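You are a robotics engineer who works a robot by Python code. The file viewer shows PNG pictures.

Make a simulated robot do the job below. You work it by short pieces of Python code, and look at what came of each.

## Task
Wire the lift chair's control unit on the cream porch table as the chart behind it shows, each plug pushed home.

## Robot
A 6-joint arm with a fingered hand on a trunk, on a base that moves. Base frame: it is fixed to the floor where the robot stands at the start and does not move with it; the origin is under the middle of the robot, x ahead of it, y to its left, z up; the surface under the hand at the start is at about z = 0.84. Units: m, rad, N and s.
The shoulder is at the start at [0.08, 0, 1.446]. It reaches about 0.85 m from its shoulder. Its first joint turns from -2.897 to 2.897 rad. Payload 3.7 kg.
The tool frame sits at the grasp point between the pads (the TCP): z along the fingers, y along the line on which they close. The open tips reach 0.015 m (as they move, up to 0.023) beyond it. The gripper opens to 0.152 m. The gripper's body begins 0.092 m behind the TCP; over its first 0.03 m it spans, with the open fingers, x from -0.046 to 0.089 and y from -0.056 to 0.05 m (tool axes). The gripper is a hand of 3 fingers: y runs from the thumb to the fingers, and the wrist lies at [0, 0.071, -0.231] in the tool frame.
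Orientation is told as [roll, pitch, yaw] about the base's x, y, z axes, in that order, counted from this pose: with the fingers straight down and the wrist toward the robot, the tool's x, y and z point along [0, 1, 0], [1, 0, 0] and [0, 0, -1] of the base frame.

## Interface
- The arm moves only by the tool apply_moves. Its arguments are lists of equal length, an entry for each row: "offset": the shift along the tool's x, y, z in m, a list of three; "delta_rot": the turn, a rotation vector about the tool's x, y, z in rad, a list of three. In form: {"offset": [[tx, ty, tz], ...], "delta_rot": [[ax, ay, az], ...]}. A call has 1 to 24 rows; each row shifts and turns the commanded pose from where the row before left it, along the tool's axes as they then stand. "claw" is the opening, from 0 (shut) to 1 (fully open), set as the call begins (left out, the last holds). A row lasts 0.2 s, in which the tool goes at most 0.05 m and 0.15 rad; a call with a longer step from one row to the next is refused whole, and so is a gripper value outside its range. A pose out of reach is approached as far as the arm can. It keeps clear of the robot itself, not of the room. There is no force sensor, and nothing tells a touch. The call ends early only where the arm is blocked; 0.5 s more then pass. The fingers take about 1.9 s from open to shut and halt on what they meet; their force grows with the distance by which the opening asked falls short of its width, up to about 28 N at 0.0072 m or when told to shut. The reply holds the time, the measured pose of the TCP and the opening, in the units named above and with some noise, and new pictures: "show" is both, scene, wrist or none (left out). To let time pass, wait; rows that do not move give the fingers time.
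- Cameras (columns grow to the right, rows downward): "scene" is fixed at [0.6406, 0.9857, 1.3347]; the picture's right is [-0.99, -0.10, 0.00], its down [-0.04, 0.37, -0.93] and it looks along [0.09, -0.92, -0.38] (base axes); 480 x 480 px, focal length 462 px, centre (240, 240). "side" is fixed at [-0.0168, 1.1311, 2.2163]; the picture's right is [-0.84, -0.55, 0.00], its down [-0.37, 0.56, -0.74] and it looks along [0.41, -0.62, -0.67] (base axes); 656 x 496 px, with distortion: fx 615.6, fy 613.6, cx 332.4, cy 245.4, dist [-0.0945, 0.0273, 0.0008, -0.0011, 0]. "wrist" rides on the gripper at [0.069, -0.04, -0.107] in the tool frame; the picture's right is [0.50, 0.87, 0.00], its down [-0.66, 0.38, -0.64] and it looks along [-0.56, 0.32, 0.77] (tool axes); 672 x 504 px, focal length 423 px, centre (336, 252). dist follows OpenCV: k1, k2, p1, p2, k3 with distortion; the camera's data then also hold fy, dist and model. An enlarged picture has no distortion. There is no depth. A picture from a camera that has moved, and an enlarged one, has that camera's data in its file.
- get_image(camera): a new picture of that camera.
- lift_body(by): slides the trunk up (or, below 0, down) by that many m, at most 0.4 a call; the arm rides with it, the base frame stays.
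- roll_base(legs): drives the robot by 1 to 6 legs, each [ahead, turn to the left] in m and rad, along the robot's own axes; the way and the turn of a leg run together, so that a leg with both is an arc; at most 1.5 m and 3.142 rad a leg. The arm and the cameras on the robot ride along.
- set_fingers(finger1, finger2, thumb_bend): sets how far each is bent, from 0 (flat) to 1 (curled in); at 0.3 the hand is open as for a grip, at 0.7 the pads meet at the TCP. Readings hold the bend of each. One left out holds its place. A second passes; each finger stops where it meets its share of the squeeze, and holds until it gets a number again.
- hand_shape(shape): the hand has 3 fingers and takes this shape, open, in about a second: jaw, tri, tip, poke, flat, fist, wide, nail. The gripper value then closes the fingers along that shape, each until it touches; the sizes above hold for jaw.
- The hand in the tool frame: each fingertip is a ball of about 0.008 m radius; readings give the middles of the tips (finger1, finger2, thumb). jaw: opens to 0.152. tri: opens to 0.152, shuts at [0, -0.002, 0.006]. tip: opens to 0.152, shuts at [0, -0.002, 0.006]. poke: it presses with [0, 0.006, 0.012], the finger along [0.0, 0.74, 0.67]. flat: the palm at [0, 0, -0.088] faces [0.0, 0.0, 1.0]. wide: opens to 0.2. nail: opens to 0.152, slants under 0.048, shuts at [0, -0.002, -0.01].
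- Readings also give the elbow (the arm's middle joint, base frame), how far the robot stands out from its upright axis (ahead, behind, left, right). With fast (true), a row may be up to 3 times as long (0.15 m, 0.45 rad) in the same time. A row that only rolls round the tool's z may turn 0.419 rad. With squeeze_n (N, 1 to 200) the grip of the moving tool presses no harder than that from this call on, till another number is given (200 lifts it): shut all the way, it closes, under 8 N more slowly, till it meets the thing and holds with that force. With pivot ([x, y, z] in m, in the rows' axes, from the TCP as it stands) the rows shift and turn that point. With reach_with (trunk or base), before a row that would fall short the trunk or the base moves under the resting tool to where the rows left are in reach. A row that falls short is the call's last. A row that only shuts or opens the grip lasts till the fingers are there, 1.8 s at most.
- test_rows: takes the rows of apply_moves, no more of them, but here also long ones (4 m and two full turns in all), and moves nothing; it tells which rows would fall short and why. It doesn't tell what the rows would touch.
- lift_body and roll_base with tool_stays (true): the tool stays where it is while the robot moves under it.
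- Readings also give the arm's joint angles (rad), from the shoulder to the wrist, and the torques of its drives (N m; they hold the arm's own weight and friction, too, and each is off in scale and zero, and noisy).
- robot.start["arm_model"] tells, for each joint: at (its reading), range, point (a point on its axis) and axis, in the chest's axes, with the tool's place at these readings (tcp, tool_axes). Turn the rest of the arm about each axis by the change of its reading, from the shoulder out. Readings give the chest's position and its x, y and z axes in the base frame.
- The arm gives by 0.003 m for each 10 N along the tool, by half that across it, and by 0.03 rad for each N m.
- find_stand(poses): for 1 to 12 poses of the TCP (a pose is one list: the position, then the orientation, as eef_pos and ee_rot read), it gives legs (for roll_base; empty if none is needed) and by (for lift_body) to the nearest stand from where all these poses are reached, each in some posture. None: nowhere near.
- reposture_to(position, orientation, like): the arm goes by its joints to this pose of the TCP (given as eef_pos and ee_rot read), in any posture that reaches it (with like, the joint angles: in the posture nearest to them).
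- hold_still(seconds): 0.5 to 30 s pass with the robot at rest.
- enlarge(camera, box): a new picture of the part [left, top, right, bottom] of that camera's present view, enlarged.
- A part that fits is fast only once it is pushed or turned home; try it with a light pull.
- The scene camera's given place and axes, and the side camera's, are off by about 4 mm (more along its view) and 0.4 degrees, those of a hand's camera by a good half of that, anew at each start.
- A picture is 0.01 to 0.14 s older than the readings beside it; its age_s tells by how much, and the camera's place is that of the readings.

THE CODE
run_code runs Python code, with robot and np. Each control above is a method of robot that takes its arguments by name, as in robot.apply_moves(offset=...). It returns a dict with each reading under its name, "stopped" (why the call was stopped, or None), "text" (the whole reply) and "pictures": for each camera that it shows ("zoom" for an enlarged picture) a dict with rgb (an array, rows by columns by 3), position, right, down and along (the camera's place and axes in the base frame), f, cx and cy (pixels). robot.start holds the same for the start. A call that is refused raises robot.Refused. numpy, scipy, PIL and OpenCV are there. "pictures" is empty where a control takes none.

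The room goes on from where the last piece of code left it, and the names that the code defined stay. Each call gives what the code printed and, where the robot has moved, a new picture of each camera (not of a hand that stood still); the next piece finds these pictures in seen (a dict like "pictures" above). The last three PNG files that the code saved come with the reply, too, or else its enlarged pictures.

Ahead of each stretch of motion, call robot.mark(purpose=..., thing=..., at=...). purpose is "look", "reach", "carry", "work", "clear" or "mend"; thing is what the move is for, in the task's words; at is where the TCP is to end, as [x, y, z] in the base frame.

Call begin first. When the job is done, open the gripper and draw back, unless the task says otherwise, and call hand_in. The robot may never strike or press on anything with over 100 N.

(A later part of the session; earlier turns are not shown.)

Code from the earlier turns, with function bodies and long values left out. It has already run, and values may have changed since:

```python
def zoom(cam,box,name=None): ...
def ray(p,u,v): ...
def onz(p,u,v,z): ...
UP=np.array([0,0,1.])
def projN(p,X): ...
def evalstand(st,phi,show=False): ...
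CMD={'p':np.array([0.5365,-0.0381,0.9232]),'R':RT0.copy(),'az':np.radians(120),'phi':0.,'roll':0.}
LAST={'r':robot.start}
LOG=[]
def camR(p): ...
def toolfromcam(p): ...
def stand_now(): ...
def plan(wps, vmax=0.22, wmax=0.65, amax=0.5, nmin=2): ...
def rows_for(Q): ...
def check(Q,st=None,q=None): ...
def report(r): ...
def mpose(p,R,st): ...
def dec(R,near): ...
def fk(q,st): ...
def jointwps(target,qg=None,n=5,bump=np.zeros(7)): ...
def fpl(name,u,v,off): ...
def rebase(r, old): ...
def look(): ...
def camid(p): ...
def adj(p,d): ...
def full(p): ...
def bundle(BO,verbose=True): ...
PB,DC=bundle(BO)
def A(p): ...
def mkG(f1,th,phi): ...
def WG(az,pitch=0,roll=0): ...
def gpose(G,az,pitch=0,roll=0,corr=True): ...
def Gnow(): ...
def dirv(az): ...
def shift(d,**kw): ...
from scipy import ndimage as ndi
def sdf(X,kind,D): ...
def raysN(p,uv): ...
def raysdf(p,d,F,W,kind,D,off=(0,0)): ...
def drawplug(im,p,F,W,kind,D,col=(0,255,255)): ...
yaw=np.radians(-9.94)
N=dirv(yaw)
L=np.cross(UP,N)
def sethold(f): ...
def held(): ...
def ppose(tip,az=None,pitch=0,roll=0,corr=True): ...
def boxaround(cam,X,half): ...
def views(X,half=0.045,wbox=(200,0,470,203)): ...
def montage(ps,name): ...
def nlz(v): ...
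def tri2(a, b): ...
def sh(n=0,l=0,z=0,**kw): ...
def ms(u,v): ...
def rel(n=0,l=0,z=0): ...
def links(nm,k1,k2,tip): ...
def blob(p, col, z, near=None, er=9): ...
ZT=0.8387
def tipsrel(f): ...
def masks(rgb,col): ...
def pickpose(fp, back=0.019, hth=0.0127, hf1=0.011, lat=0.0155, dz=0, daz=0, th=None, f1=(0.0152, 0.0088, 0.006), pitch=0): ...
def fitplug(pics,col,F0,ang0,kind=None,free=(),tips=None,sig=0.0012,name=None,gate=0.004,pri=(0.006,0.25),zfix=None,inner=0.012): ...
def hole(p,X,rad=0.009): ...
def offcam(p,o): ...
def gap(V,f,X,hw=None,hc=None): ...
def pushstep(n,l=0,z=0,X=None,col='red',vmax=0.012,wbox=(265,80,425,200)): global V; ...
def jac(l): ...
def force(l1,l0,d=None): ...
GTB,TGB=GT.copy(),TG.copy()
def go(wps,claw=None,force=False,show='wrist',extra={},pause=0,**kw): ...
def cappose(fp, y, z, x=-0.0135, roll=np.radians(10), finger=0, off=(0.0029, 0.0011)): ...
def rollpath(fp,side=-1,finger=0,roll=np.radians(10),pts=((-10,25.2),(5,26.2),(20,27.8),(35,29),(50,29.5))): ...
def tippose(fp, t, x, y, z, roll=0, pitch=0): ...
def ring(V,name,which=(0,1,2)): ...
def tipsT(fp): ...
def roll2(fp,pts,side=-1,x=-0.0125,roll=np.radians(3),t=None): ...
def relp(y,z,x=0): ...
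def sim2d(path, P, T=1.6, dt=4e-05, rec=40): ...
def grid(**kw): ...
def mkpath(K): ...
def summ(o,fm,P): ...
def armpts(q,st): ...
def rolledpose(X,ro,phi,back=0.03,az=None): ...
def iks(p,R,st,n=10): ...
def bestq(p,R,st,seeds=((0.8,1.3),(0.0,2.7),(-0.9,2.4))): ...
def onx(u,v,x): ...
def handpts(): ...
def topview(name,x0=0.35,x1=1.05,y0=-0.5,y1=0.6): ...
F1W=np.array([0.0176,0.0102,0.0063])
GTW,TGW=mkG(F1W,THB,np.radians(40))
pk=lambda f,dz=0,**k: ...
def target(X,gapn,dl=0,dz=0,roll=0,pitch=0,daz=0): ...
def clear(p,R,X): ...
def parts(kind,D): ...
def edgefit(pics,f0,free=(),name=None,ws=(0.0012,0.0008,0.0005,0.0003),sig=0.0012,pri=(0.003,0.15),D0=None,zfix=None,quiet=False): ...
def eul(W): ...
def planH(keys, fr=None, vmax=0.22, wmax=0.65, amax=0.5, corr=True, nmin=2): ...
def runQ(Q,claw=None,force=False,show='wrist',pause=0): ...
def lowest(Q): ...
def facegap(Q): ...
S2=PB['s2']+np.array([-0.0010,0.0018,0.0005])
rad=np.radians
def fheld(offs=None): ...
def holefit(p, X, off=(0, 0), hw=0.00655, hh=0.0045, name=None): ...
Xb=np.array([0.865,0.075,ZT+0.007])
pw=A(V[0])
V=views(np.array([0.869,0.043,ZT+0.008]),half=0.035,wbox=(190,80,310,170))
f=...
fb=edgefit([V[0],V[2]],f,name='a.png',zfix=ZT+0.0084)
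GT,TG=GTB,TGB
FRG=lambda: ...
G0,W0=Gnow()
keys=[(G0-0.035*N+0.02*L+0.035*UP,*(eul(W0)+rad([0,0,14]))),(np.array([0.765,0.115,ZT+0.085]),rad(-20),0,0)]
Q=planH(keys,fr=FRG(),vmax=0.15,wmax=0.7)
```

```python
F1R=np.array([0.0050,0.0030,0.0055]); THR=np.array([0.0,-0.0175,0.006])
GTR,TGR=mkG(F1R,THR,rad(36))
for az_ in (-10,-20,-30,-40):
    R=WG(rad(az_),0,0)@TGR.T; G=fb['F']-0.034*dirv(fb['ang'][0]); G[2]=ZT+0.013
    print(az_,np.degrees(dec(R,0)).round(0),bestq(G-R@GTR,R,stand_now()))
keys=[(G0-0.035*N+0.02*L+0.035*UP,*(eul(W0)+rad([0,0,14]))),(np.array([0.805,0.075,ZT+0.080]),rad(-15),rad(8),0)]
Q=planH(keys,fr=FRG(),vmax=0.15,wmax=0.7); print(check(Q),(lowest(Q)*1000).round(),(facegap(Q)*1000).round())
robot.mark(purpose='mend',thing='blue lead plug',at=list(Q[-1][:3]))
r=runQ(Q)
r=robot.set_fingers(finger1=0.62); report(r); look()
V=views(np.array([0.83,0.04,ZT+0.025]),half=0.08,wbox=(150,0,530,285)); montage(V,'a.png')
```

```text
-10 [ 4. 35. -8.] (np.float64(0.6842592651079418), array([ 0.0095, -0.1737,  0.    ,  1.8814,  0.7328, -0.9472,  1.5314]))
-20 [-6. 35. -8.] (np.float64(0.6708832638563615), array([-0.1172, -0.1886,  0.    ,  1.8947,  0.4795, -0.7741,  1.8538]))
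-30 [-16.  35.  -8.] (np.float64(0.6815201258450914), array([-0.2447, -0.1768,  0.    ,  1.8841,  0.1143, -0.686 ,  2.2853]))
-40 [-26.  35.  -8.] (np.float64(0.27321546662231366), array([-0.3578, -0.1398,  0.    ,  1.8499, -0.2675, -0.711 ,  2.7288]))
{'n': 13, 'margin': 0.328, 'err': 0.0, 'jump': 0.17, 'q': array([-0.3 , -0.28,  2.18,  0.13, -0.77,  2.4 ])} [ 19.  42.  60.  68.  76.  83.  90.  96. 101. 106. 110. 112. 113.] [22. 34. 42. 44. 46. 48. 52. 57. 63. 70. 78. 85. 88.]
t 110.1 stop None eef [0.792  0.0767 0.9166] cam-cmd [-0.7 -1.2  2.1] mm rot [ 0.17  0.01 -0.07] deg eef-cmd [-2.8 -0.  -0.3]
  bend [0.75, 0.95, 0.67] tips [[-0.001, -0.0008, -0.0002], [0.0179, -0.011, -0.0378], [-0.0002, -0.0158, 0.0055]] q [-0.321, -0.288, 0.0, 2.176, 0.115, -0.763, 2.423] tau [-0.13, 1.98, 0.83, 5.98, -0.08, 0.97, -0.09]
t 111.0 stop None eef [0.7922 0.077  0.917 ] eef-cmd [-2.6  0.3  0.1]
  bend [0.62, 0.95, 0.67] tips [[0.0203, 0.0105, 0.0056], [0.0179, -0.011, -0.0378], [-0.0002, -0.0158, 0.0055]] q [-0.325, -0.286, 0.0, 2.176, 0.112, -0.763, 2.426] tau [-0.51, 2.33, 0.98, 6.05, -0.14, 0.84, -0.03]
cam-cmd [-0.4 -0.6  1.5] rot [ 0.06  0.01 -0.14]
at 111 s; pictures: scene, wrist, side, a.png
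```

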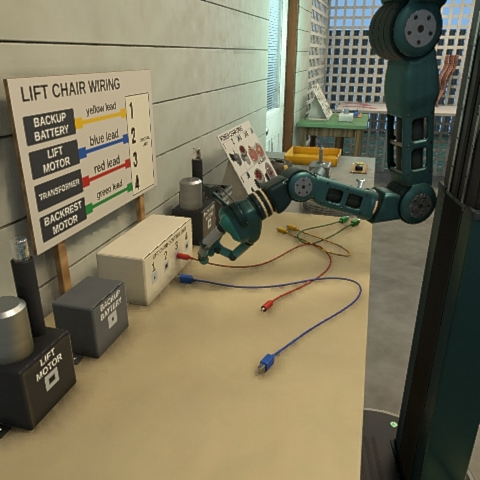

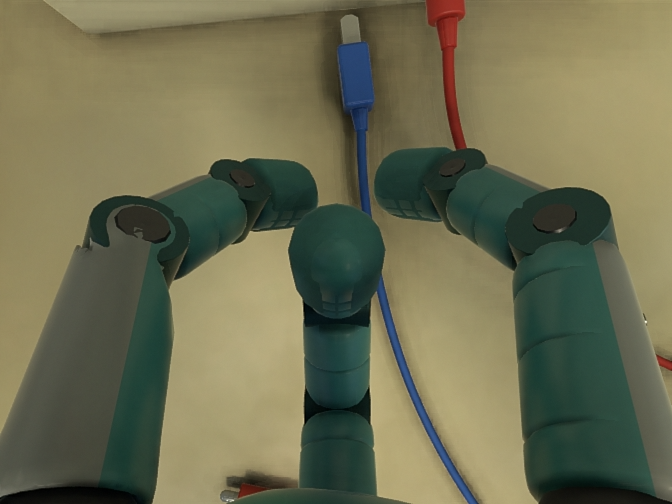

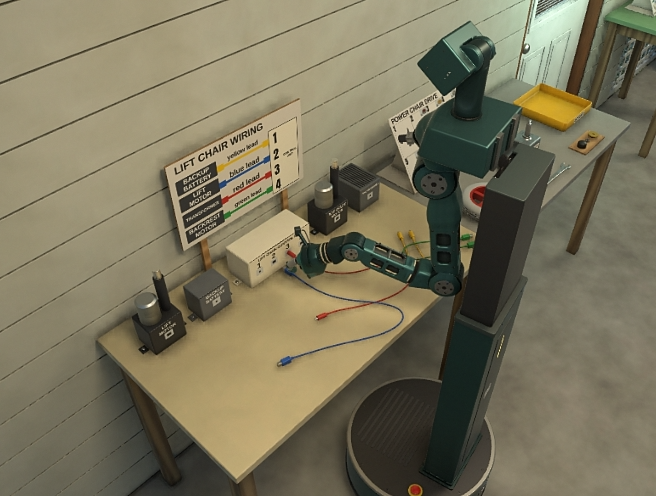

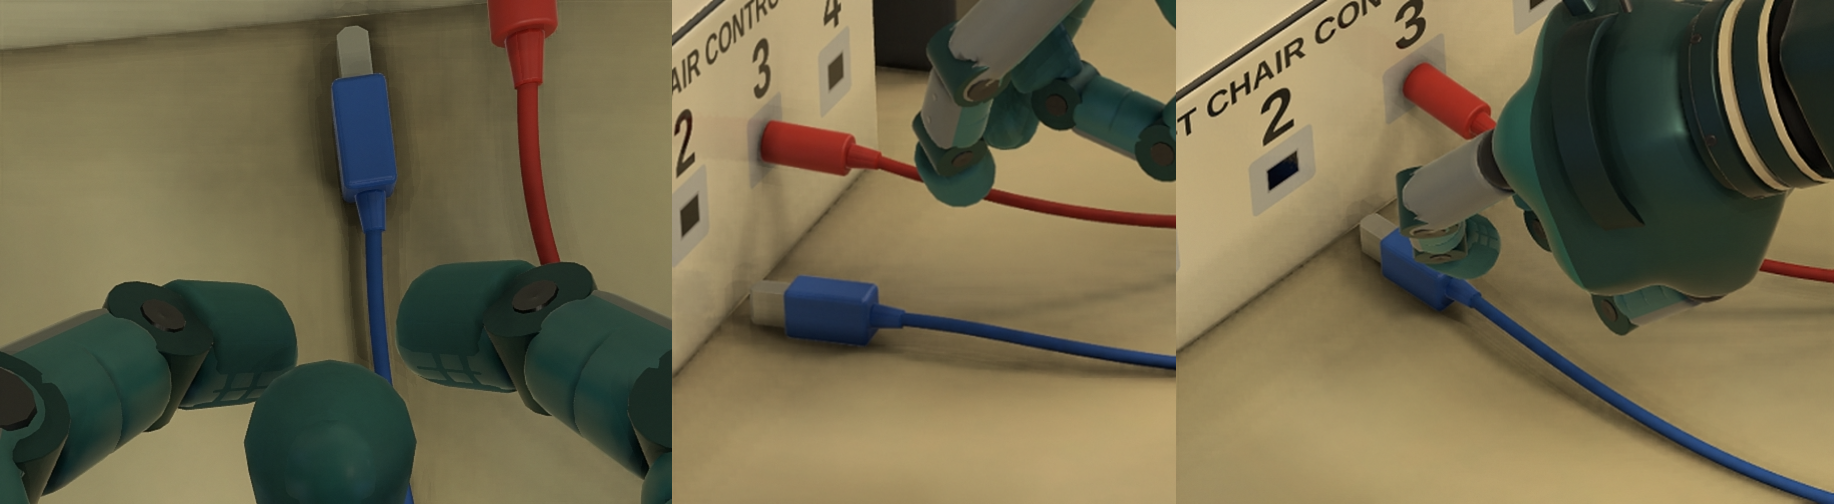

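```python
f=fitplug(V[:2],'blue',fb['F'],fb['ang'],zfix=ZT+0.0084,pri=(0.01,np.array([0.3,0.02,0.02])),gate=0.005)
Vz=[zoom('wrist',(280,0,460,135)),zoom('scene',boxaround('scene',fb['F']-0.01*N,0.035))]
fb=edgefit(Vz,f,name='a.png'); print(nlz(fb['tip']-PB['s3']))
# red cord by two views
pw,ps=A(V[0]),A(V[1]); ms_=ndi.distance_transform_edt(masks(V[1]['rgb'],'red')[0]); RC=[]
for u,v in ((528,60),(527,100),(528,150),(535,210),(548,258)):
    o,d=ray(pw,u,v); ts=np.linspace(0.12,0.24,400); X=o+d*ts[:,None]; uu,vv=projN(ps,X); ok=(uu>0)&(uu<479)&(vv>0)&(vv<479); sc=np.where(ok,ms_[vv.astype(int).clip(0,479),uu.astype(int).clip(0,479)],0); RC.append(X[sc.argmax()]); print(nlz(RC[-1]-PB['s3']).round(0),sc.max().round(1))
def fingerpts(i,r):
    th={0:rad(30),1:rad(150),2:rad(-90)}[i]; e=np.array([np.cos(th),np.sin(th),0]); z=np.array([0,0,1.])
    K=np.array([0.033*e-0.092*z,(0.0485+0.45*(r-0.0173))*e-0.043*z,(r+0.0172)*e-0.011*z,(r+0.002)*e+0.006*z])
    return np.vstack([K[j]+np.outer(np.linspace(0,1,8),K[j+1]-K[j]) for j in range(3)])
RED=np.array([PB['s3']+nlzv for nlzv in [(-n*N+l_*L+z*UP)/1000 for n,l_,z in [(n,2,-0.03*n) for n in range(0,40,3)]+[(45,2,-3),(52,2,-5),(60,1.5,-7),(70,0,-10),(80,-2,-13),(95,-6,-17),(110,-12,-22)]]])
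RR=np.array([0.0068]*10+[0.004]*4+[0.0025]*7)
for phi in (28,36,46):
  g_,t_=mkG(F1R,THR,rad(phi))
  for az_ in (-10,-25,-38):
    R=WG(rad(az_),0,0)@t_.T; G=fb['F']-0.034*dirv(fb['ang'][0]); G[2]=ZT+0.013; p=G-R@g_
    out=[]
    for r_ in (0.021,0.007):
        D=np.linalg.norm((p+fingerpts(0,r_)@R.T)[:,None]-RED[None],axis=2)-0.0105-RR; out.append((round(D[:,:14].min()*1000),round(D[:,14:].min()*1000)))
    print(phi,az_,'plug,cord clearance open/shut',out,'thumb-face',round((((PB['s2']-(p+fingerpts(2,0.017)@R.T))@N).min()-0.0105)*1000),round(bestq(p,R,stand_now())[0],2))
```

```text
fit F [0.8718 0.0482 0.8471] az,pitch,roll [-7.6  0.3 89.6] offs [[-0.0, -0.0], [0.6, 0.1]] {} n [189, 147] ok True
edge F [0.8718 0.0482 0.8474] az,pitch,roll [-7.7  0.3 89.6] offs [[0.0, -0.0], [0.9, -0.2]] {} n [303, 311]
[ -8.4808  34.4113 -40.4612]
[-34.  -0.  -2.] 10.4
[-42.   0.  -3.] 6.3
[-52.  -0.  -6.] 3.6
[-77.  15.  50.] 0.0
[-75.  -5. -13.] 2.2
28 -10 plug,cord clearance open/shut [(-7, -8), (-1, -10)] thumb-face 45 0.69
28 -25 plug,cord clearance open/shut [(1, -7), (6, -9)] thumb-face 42 0.66
28 -38 plug,cord clearance open/shut [(9, -8), (13, -6)] thumb-face 37 0.46
36 -10 plug,cord clearance open/shut [(-4, -8), (4, -8)] thumb-face 45 0.69
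36 -25 plug,cord clearance open/shut [(4, -7), (11, -7)] thumb-face 42 0.68
36 -38 plug,cord clearance open/shut [(11, -8), (16, -3)] thumb-face 39 0.35
46 -10 plug,cord clearance open/shut [(-1, -9), (9, -9)] thumb-face 45 0.73
46 -25 plug,cord clearance open/shut [(7, -10), (15, -5)] thumb-face 42 0.74
46 -38 plug,cord clearance open/shut [(14, -9), (20, -1)] thumb-face 39 0.07
at 111 s; pictures: a.png
```

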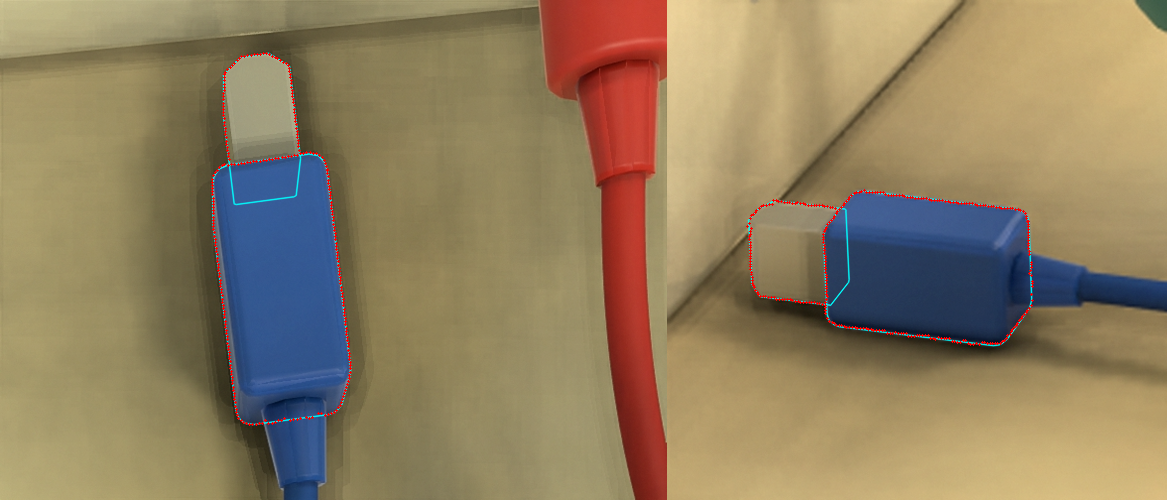

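```python
THN=np.array([-0.0002,-0.0162,0.0058]); F1R=np.array([0.0075,0.0043,0.0058])
GT,TG=mkG(F1R,THN,rad(38)); GTR,TGR=GT,TG
a=dirv(fb['ang'][0]); l=np.cross(UP,a)
def setl(fp):
    global a,l
    a=dirv(fp['ang'][0]); l=np.cross(UP,a)
Gd=fb['F']-0.0385*a+0.0018*l; Gd[2]=ZT+0.0133
azr=rad(-26)
keys=[(Gd+0.012*L-0.006*N+0.032*UP,azr,0,0),(Gd+0.008*UP,azr,0,0)]
Q=planH(keys,fr=FRG(),vmax=0.09,wmax=0.5); print(check(Q),(facegap(Q)*1000).round())
robot.mark(purpose='mend',thing='blue lead plug',at=list(Q[-1][:3]-0.008*UP))
r=runQ(Q); 
V=views(fb['F']-0.03*a+0.015*UP,half=0.05,wbox=(220,30,520,255)); ring(V,'a.png',(0,2))
fp=edgefit(V[:2],fb,name='b.png',ws=(0.002,0.0012,0.0007,0.0004),zfix=ZT+0.0085); tipsT(fp)
```

```text
{'n': 5, 'margin': 0.431, 'err': 0.0, 'jump': 0.1, 'q': array([-0.29, -0.2 ,  1.9 ,  0.01, -0.61,  2.42])} [81. 68. 59. 55. 53.]
t 112.5 stop None eef [0.8234 0.0547 0.8605] cam-cmd [ 0.1 -1.2  0.8] mm rot [0.01 0.08 0.15] deg eef-cmd [-1.9 -0.6  0.8]
  bend [0.62, 0.95, 0.67] tips [[0.0205, 0.012, 0.0061], [0.0179, -0.011, -0.0378], [-0.0002, -0.0158, 0.0055]] q [-0.304, -0.204, 0.0, 1.897, 0.002, -0.606, 2.433] tau [-0.34, 2.71, 1.25, 4.85, -0.24, 0.69, 0.12]
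edge F [0.8716 0.0476 0.8469] az,pitch,roll [-7.7 -0.2 89.6] offs [[-0.0, -0.0], [1.2, 0.1]] {} n [265, 243]
f1 along -37.6 left -22.1 over table 26.2
f2 along -52.0 left 6.3 over table 64.3
th along -34.8 left 12.1 over table 20.7
at 112 s; pictures: scene, wrist, side, a.png, b.png
```

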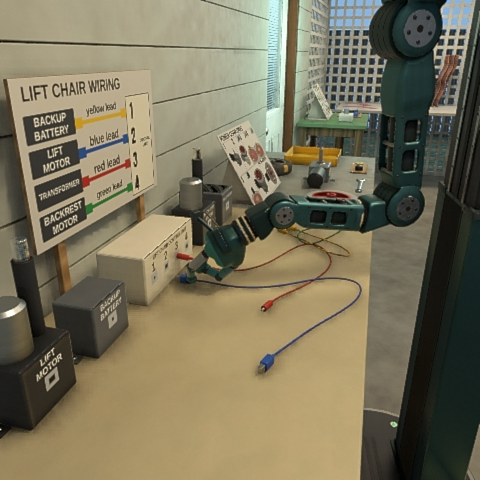

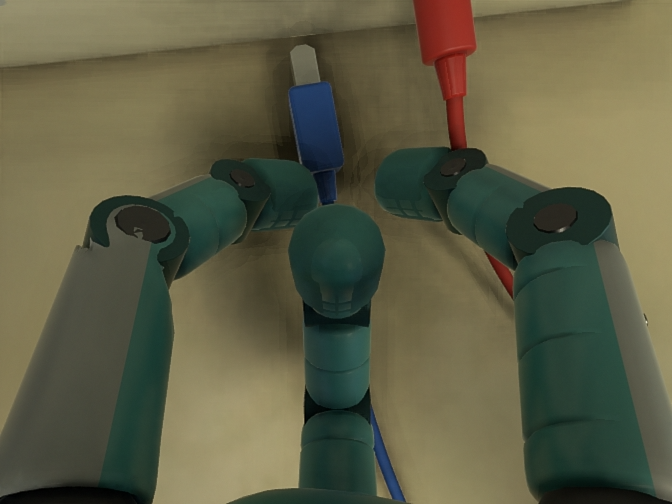

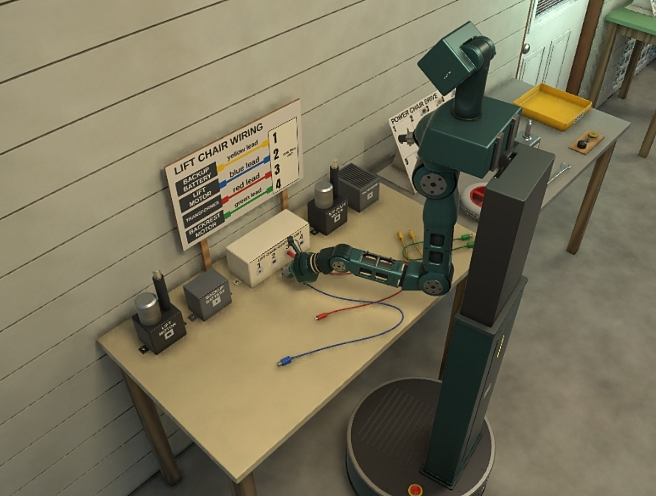

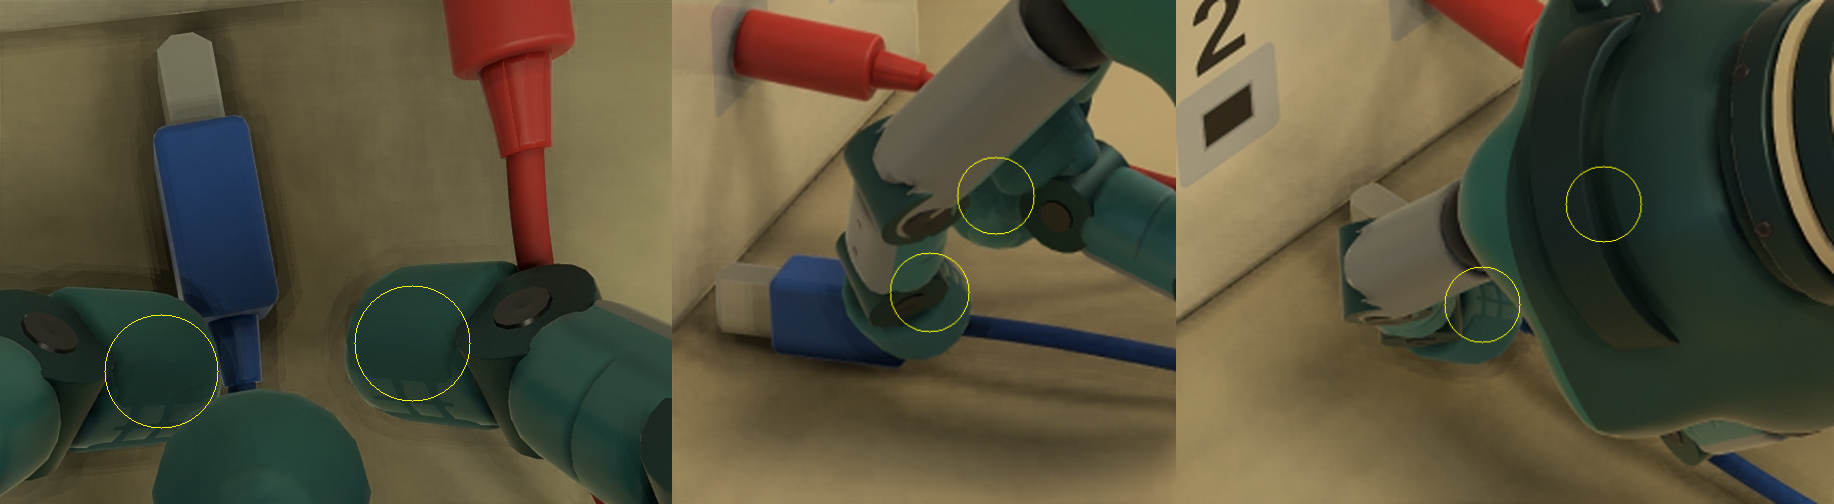

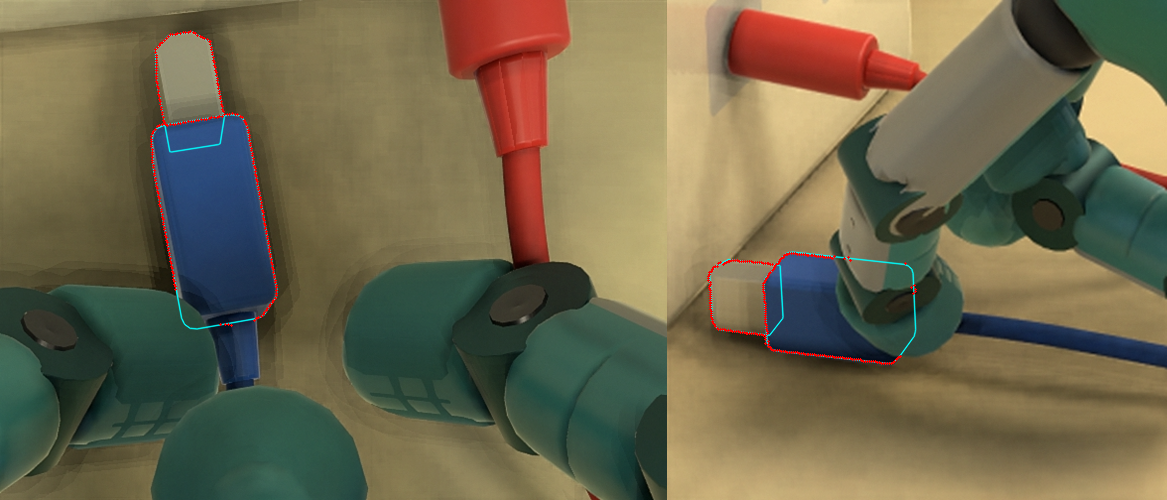

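```python
r=shift(-0.0075*UP+0.0005*l,vmax=0.04); tipsT(fp)
r=robot.set_fingers(finger1=0.72); report(r); look(); tipsT(fp)
V=views(fb['F']-0.03*a+0.015*UP,half=0.05,wbox=(220,30,520,255)); ring(V,'a.png',(0,2))
```

```text
t 113.4 stop None eef [0.8225 0.0562 0.8522] cam-cmd [-1.6  0.6  0.4] mm rot [-0.06  0.19  0.1 ] deg eef-cmd [-2.9  0.4 -0. ]
  bend [0.62, 0.95, 0.67] tips [[0.0205, 0.012, 0.0061], [0.0179, -0.011, -0.0378], [-0.0002, -0.0158, 0.0055]] q [-0.309, -0.208, 0.0, 1.869, -0.009, -0.576, 2.445] tau [-1.14, 3.6, 1.06, 5.05, -0.25, 0.72, 0.13]
f1 along -39.4 left -19.9 over table 18.4
f2 along -53.8 left 8.5 over table 56.4
th along -36.7 left 14.2 over table 12.8
t 114.2 stop None eef [0.8228 0.0562 0.8519] eef-cmd [-2.6  0.4 -0.3]
  bend [0.71, 0.95, 0.67] tips [[0.0063, 0.0041, 0.0053], [0.0179, -0.011, -0.0378], [-0.0002, -0.0158, 0.0055]] q [-0.309, -0.206, 0.0, 1.868, -0.005, -0.574, 2.443] tau [-0.54, 3.62, 1.64, 6.33, -0.16, 0.89, -0.11]
cam-cmd [-0.8 -0.   0.3] rot [0.17 0.16 0.03]
f1 along -43.1 left -6.0 over table 12.3
f2 along -53.0 left 7.7 over table 56.3
th along -35.8 left 13.6 over table 12.7
at 114 s; pictures: scene, wrist, side, a.png
```

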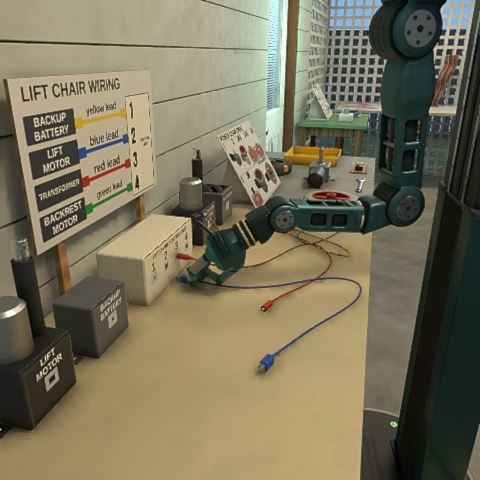

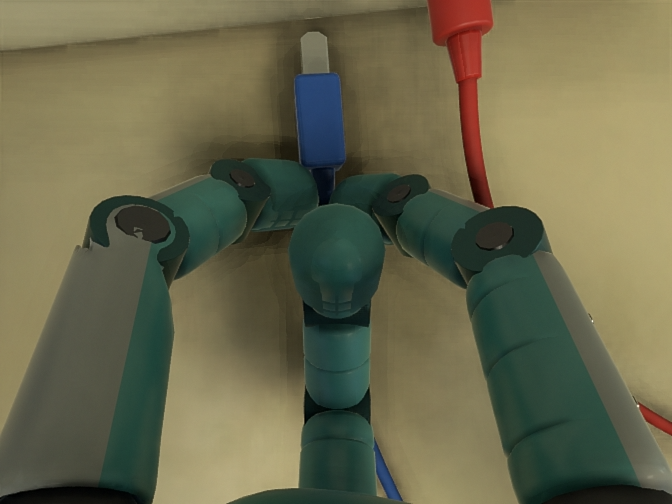

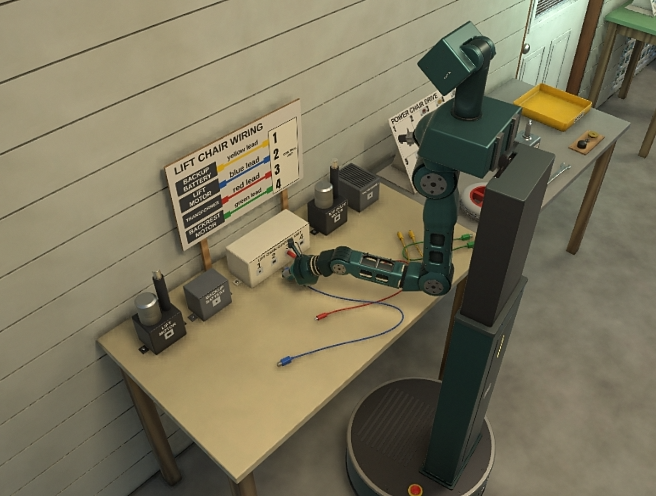

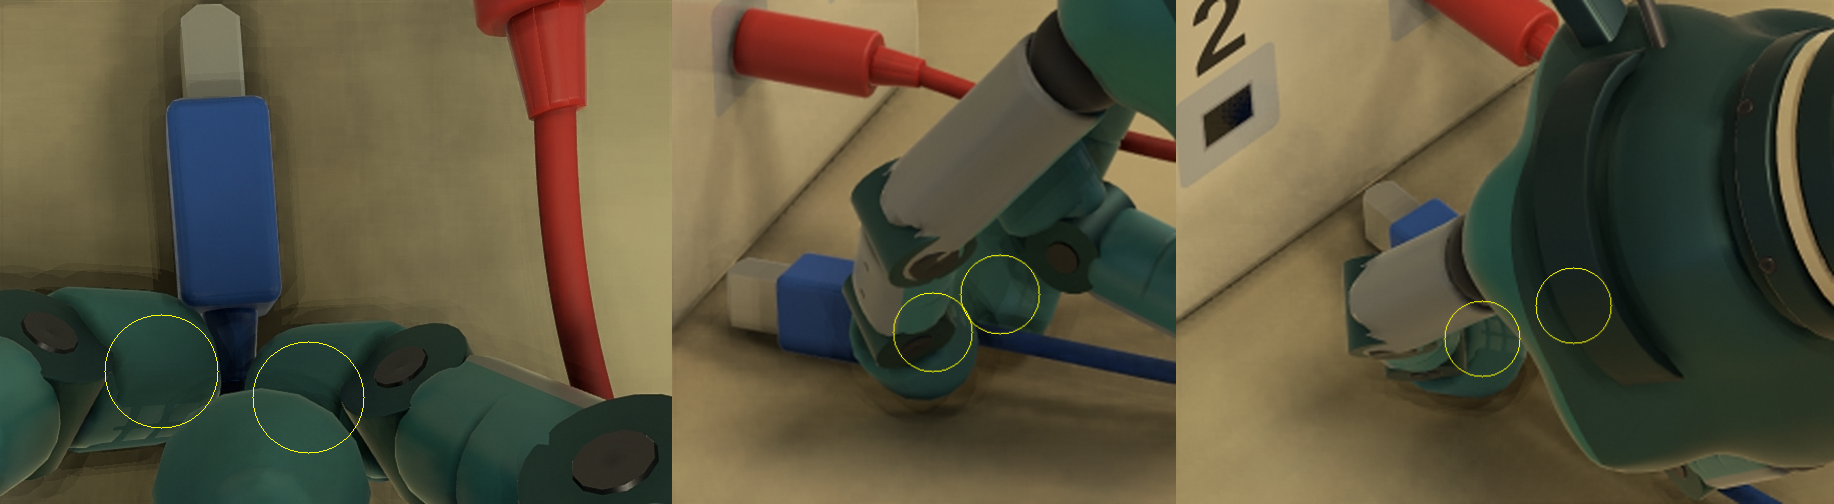

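```python
G0,W0=Gnow()
Q=planH([(G0-0.030*N+0.042*L+0.0012*UP,rad(-21),0,0)],fr=FRG(),vmax=0.05,wmax=0.4); print(check(Q))
robot.mark(purpose='mend',thing='blue lead plug',at=list(Q[-1][:3]))
r=runQ(Q)
Xb=fb['F']-0.030*N+0.04*L
V=views(Xb-0.015*a+0.01*UP,half=0.05,wbox=(200,10,460,205)); ring(V,'a.png',(0,2))
```

```text
{'n': 6, 'margin': 0.426, 'err': 0.0, 'jump': 0.03, 'q': array([-0.46, -0.23,  1.89, -0.13, -0.58,  2.58])}
t 116.0 stop None eef [0.8019 0.1017 0.8549] cam-cmd [0.  1.6 1.3] mm rot [-0.24  0.01  0.05] deg eef-cmd [-1.2  0.1  1.5]
  bend [0.71, 0.95, 0.67] tips [[0.0047, 0.0029, 0.0048], [0.0179, -0.011, -0.0378], [-0.0002, -0.0158, 0.0055]] q [-0.478, -0.229, 0.0, 1.895, -0.155, -0.586, 2.601] tau [-0.91, 2.91, 1.17, 5.67, -0.38, 0.95, 0.02]
at 116 s; pictures: scene, wrist, side, a.png
```

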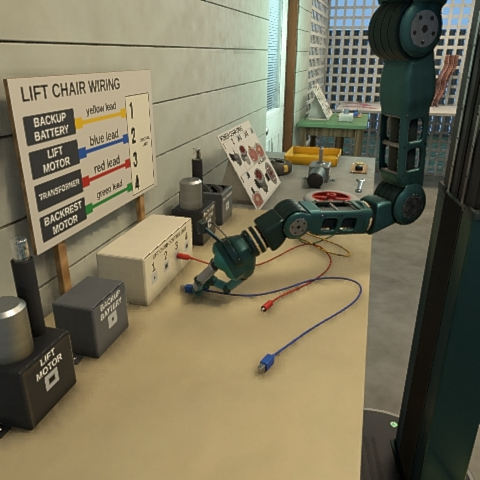

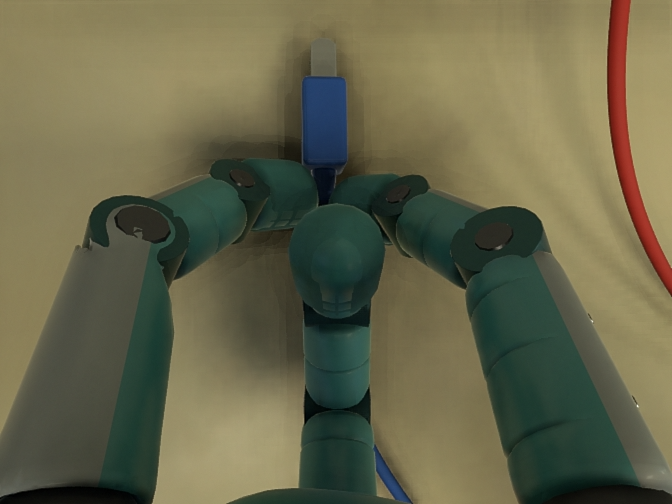

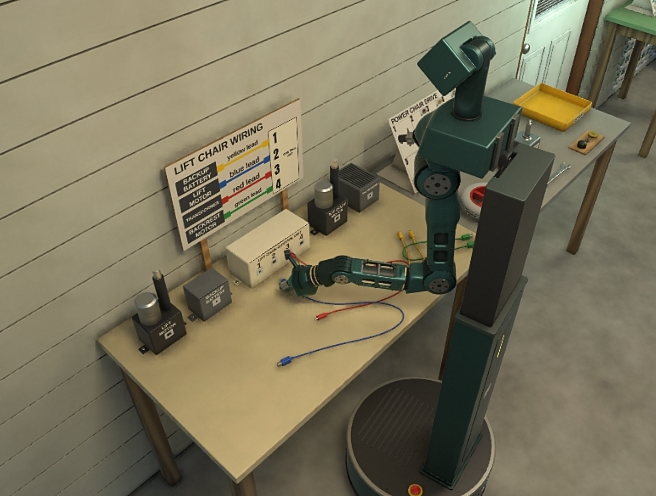

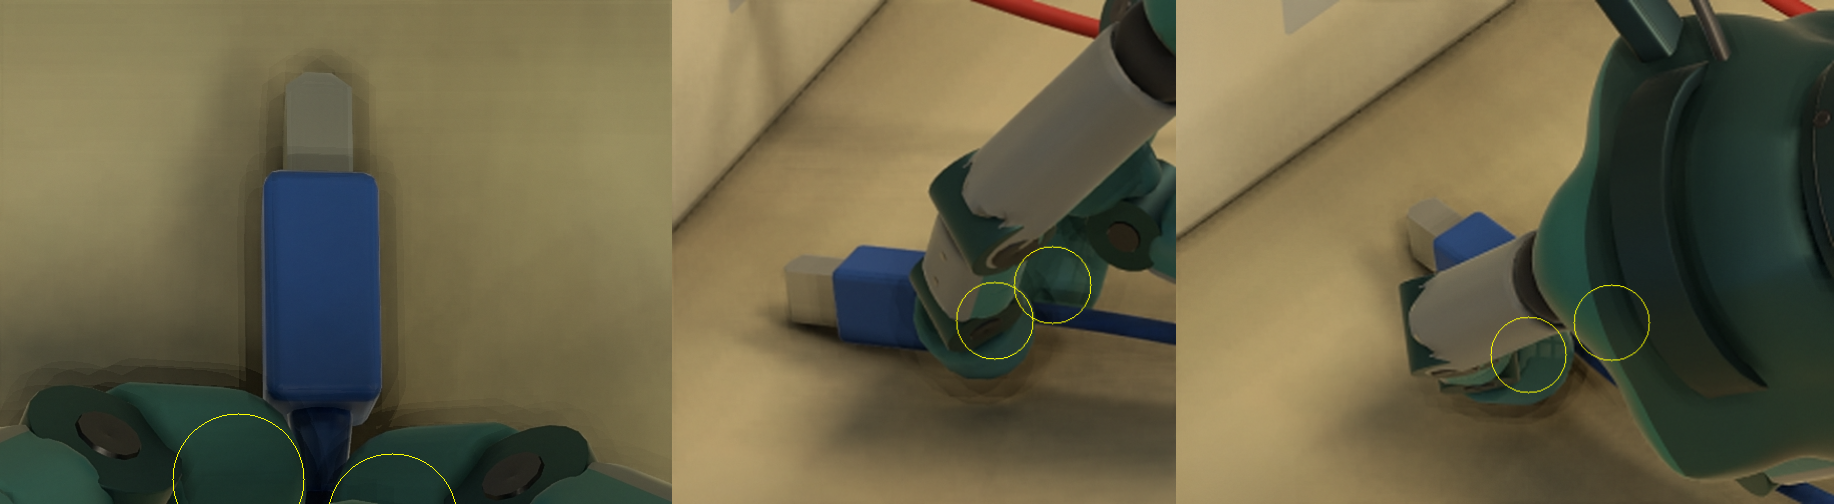

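```python
r=robot.set_fingers(finger1=0.60); report(r); look()
def findflat(col,F0,az0,wbox,half=0.04,use=(0,1),roll=np.pi/2,name='b.png'):
    global V
    z=ZT+(0.0085 if roll else 0.0071); F0=np.r_[F0[:2],z]
    V=views(F0-0.012*dirv(az0),half=half,wbox=wbox); P_=[V[i] for i in use]
    f=fitplug(P_,col,F0,[az0,0,roll],zfix=z,pri=(0.01,np.array([0.3,0.01,0.01])),gate=0.005,inner=0.006)
    return edgefit(P_,f,name=name,zfix=z,pri=(0.003,np.array([0.15,0.02,0.02])))
fp=findflat('blue',Xb,rad(-12),(230,20,450,185)); setl(fp); tipsT(fp)
GT,TG=GTW,TGW
THN=np.array([-0.0002,-0.0164,0.0057])
def pk(f,dz=0,back=0.0165,hth=0.0176,hf1=0.0131,lat=0.0156): return pickpose(f,back=back,hth=hth,hf1=hf1,lat=lat,dz=dz,f1=F1W,th=THN)
w=pk(fp); print(w[0],np.degrees(w[1:]),CMD['p'],np.degrees([CMD['az'],CMD['phi'],CMD['roll']]))
wps=[pk(fp,0.004,back=0.032,lat=0.019),pk(fp,0.0025,lat=0.0170)]
print(check(plan(wps)),facegap(plan(wps)))
```

```text
t 116.9 stop None eef [0.8019 0.102  0.8547] eef-cmd [-1.2  0.4  1.3]
  bend [0.6, 0.95, 0.67] tips [[0.0231, 0.0132, 0.0062], [0.0179, -0.011, -0.0378], [-0.0002, -0.0158, 0.0055]] q [-0.48, -0.229, 0.0, 1.895, -0.155, -0.586, 2.602] tau [-0.17, 3.21, 1.03, 5.63, -0.28, 0.82, -0.1]
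cam-cmd [0.1 1.9 1.1] rot [-0.18  0.04  0.04]
fit F [0.851  0.0981 0.8472] az,pitch,roll [-7.8  0.1 89.4] offs [[0.0, -0.0], [1.1, 0.8]] {} n [151, 155] ok True
edge F [0.8511 0.0981 0.8463] az,pitch,roll [-7.9 -0.4 89.4] offs [[0.0, -0.0], [1.0, 1.7]] {} n [289, 254]
f1 along -36.1 left -25.1 over table 21.5
f2 along -54.2 left 4.4 over table 58.2
th along -37.4 left 11.4 over table 14.7
[0.8244 0.1022 0.8521] [-11.4172  39.4905   9.8671] [0.8031 0.1016 0.8534] [-13.6023  37.8191  -5.9085]
{'n': 5, 'margin': 0.449, 'err': 0.0, 'jump': 0.33, 'q': array([-0.25, -0.25,  1.82,  0.68, -0.38,  1.92])} [0.0876 0.0888 0.0888 0.0787 0.0699]
at 117 s; pictures: scene, wrist, side, b.png
```

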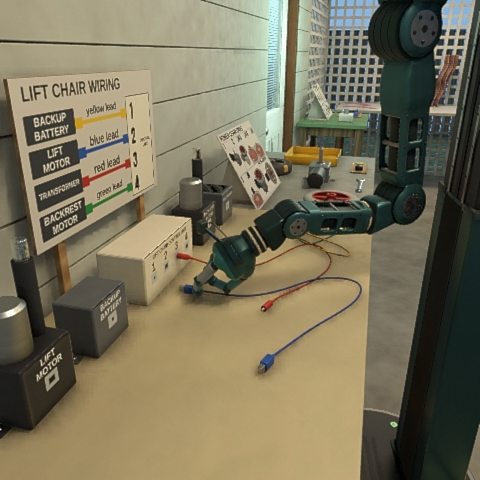

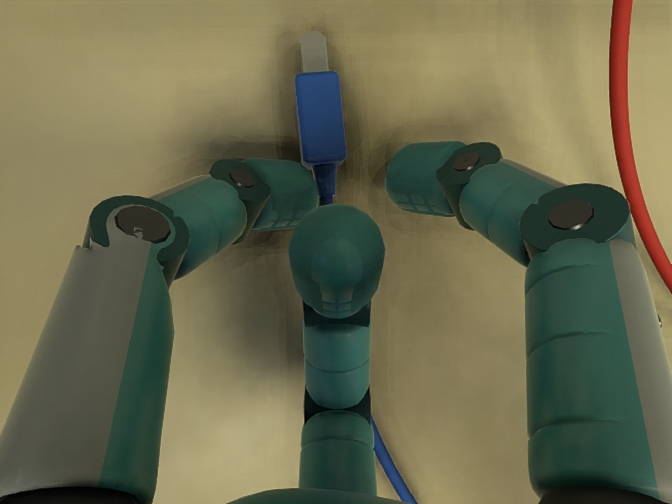

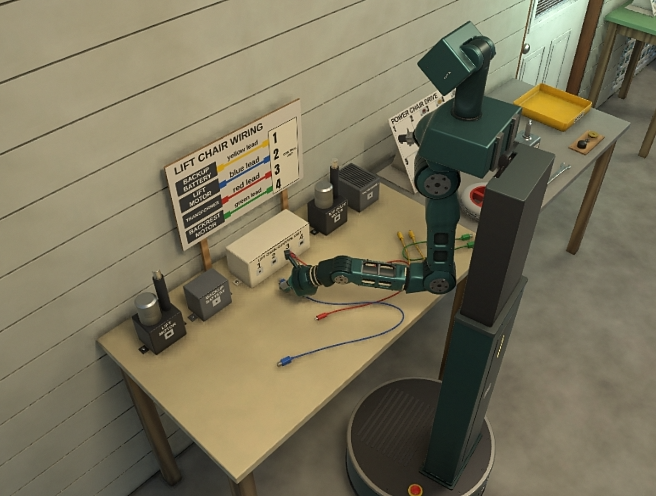

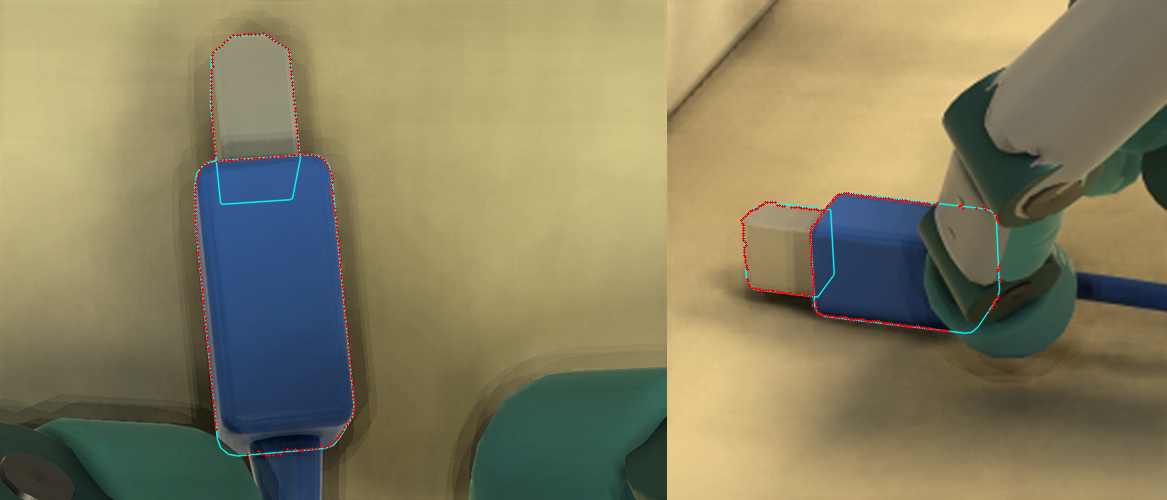

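```python
robot.mark(purpose='reach',thing='blue lead plug',at=list(w[0]))
r=go(wps,vmax=0.04,wmax=0.3)
V=views(fp['F']-0.013*a+0.004*UP,half=0.04,wbox=(245,70,425,205)); ring(V,'a.png',(0,2))
fp=edgefit(V[:2],fp,name='b.png',ws=(0.0025,0.0015,0.0008,0.0004),pri=(0.003,np.array([0.15,0.02,0.02])),sig=0.003); setl(fp)
def tipsP(fp,h):
    a=dirv(fp['ang'][0]); l=np.cross(UP,a)
    for nm,t in zip(('f1','f2','th'),LAST['r']['fingertips']):
        X=LAST['p']+LAST['R']@np.array(t)-fp['F']
        if nm!='f2': print(nm,'along %.1f left %.1f over table (by plug) %.1f'%(X@a*1000,X@l*1000,(X[2]+h)*1000))
tipsP(fp,0.0085); tipsT(fp)
```

```text
t 118.9 stop None eef [0.8236 0.1043 0.8551] cam-cmd [ 0.5 -1.3  0.5] mm rot [ 0.05  0.03 -0.21] deg eef-cmd [-1.   0.7  0.5]
  bend [0.6, 0.95, 0.67] tips [[0.0246, 0.0142, 0.0063], [0.0179, -0.011, -0.0378], [-0.0002, -0.0158, 0.0055]] q [-0.269, -0.25, 0.0, 1.822, 0.654, -0.37, 1.962] tau [-0.34, 2.6, 1.35, 6.16, -0.05, 0.76, 0.04]
edge F [0.8526 0.0956 0.8464] az,pitch,roll [-7.9 -0.2 89.9] offs [[0.0, -0.0], [0.2, 0.4]] {} n [224, 206]
f1 along -14.8 left -23.1 over table (by plug) 17.1
th along -17.8 left 15.6 over table (by plug) 20.2
f1 along -14.8 left -23.1 over table 16.3
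f2 along -36.4 left -3.4 over table 58.4
th along -17.8 left 15.6 over table 19.4
at 119 s; pictures: scene, wrist, side, a.png, b.png
```

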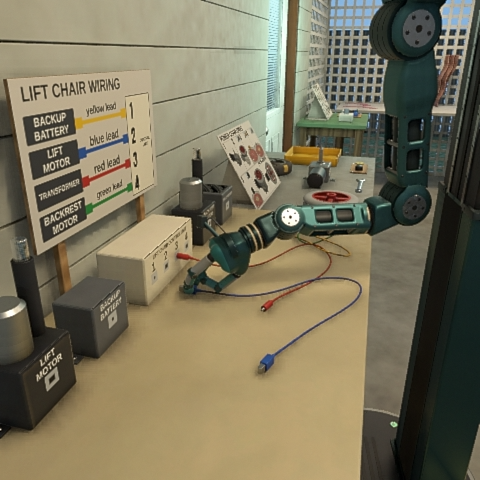

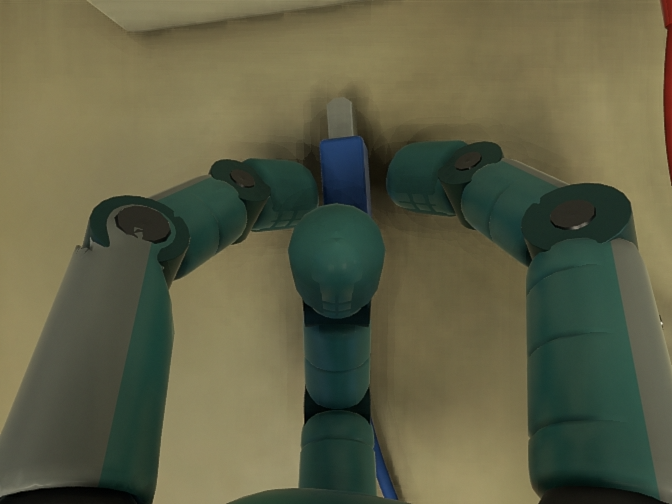

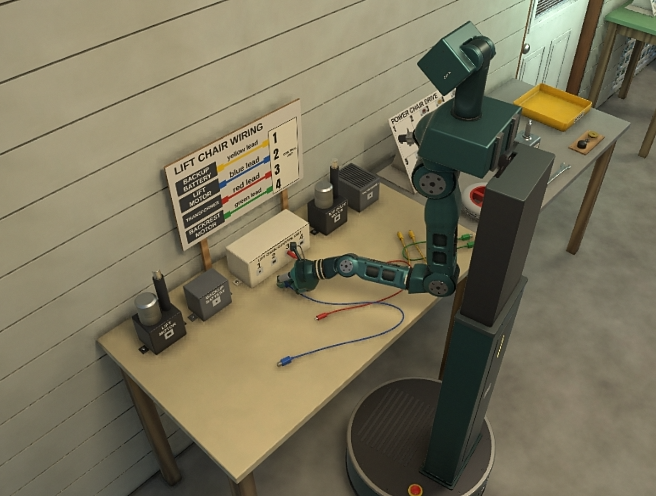

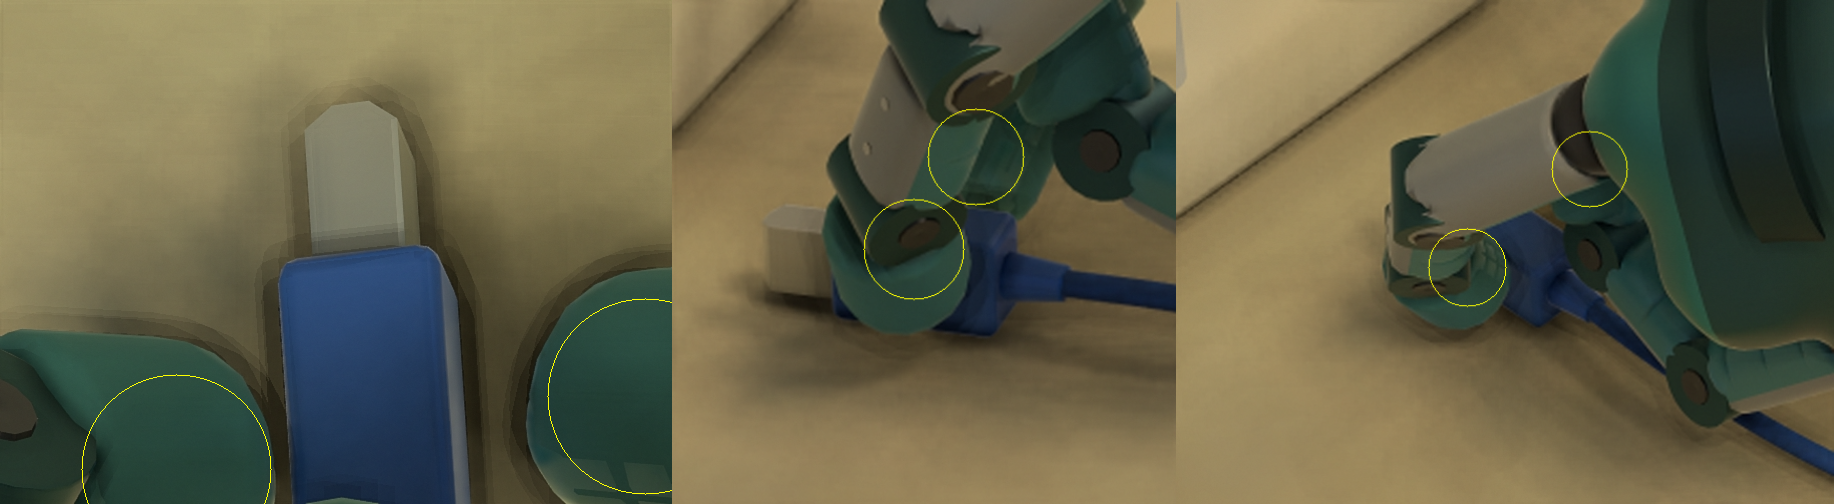

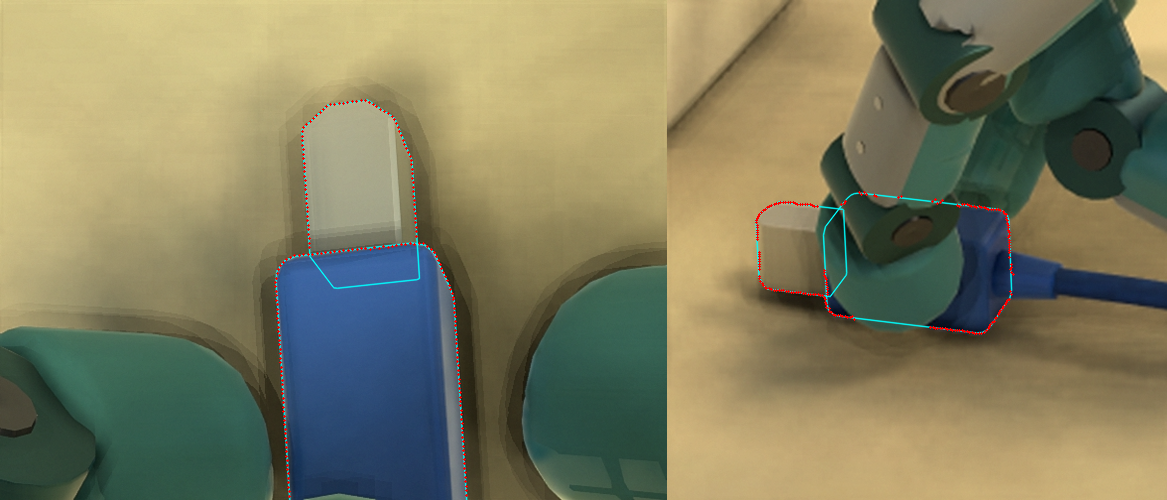

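```python
r=shift(-0.0021*UP+0.0010*a,vmax=0.02); tipsT(fp)
r=robot.set_fingers(finger1=0.70); report(r); look(); tipsT(fp)
V=views(fp['F']-0.013*a+0.004*UP,half=0.035,wbox=(260,80,410,192)); ring(V,'a.png',(0,2))
f=fitplug(V[:2],'blue',fp['F']+0.001*l,fp['ang']+rad([-14,0,6]),inner=0.003,gate=0.005)
f=edgefit(V[:2],f,name='b.png'); tipsrel(f); sethold(f)
p,R=target(S2,0); print(clear(p,R,S2))
```

```text
t 119.7 stop None eef [0.8233 0.1031 0.8521] cam-cmd [-0.6 -0.9 -0.6] mm rot [ 0.09  0.01 -0.18] deg eef-cmd [-2.3 -0.4 -0.4]
  bend [0.6, 0.95, 0.67] tips [[0.0246, 0.0142, 0.0063], [0.0179, -0.011, -0.0378], [-0.0002, -0.0158, 0.0055]] q [-0.264, -0.248, 0.0, 1.81, 0.677, -0.365, 1.936] tau [-0.92, 2.29, 1.09, 5.74, 0.08, 0.9, -0.03]
f1 along -14.9 left -22.8 over table 13.1
f2 along -36.5 left -3.2 over table 55.2
th along -18.0 left 15.9 over table 16.3
t 120.7 stop None eef [0.8226 0.1005 0.854 ] eef-cmd [-3.  -3.   1.5]
  bend [0.65, 0.95, 0.67] tips [[0.0132, 0.0077, 0.0108], [0.0179, -0.011, -0.0378], [-0.0001, -0.017, 0.006]] q [-0.264, -0.25, 0.0, 1.819, 0.667, -0.363, 1.941] tau [-1.97, 0.53, 1.29, 2.1, 0.47, -0.32, 0.83]
cam-cmd [ 0.1 -3.   4. ] rot [-0.2  -0.47 -0.35]
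f1 along -15.4 left -12.2 over table 12.2
f2 along -35.9 left -5.0 over table 59.8
th along -16.1 left 14.8 over table 21.1
fit F [0.8529 0.0979 0.8483] az,pitch,roll [-8.9 -0.3 96.8] offs [[-0.0, 0.0], [0.0, -0.1]] {} n [150, 193] ok True
edge F [0.8534 0.0984 0.8479] az,pitch,roll [ -8.5   0.  101.3] offs [[0.0, -0.0], [-0.0, 0.5]] {} n [164, 217]
f1 [-15.6   5.9  14.4]
th [-16.6   9.4 -13.9]
table -9.3 (pt [-0.01  -0.06  -0.043]) cam-face 37.9 hand-face 32.3
at 121 s; pictures: scene, wrist, side, a.png, b.png
```

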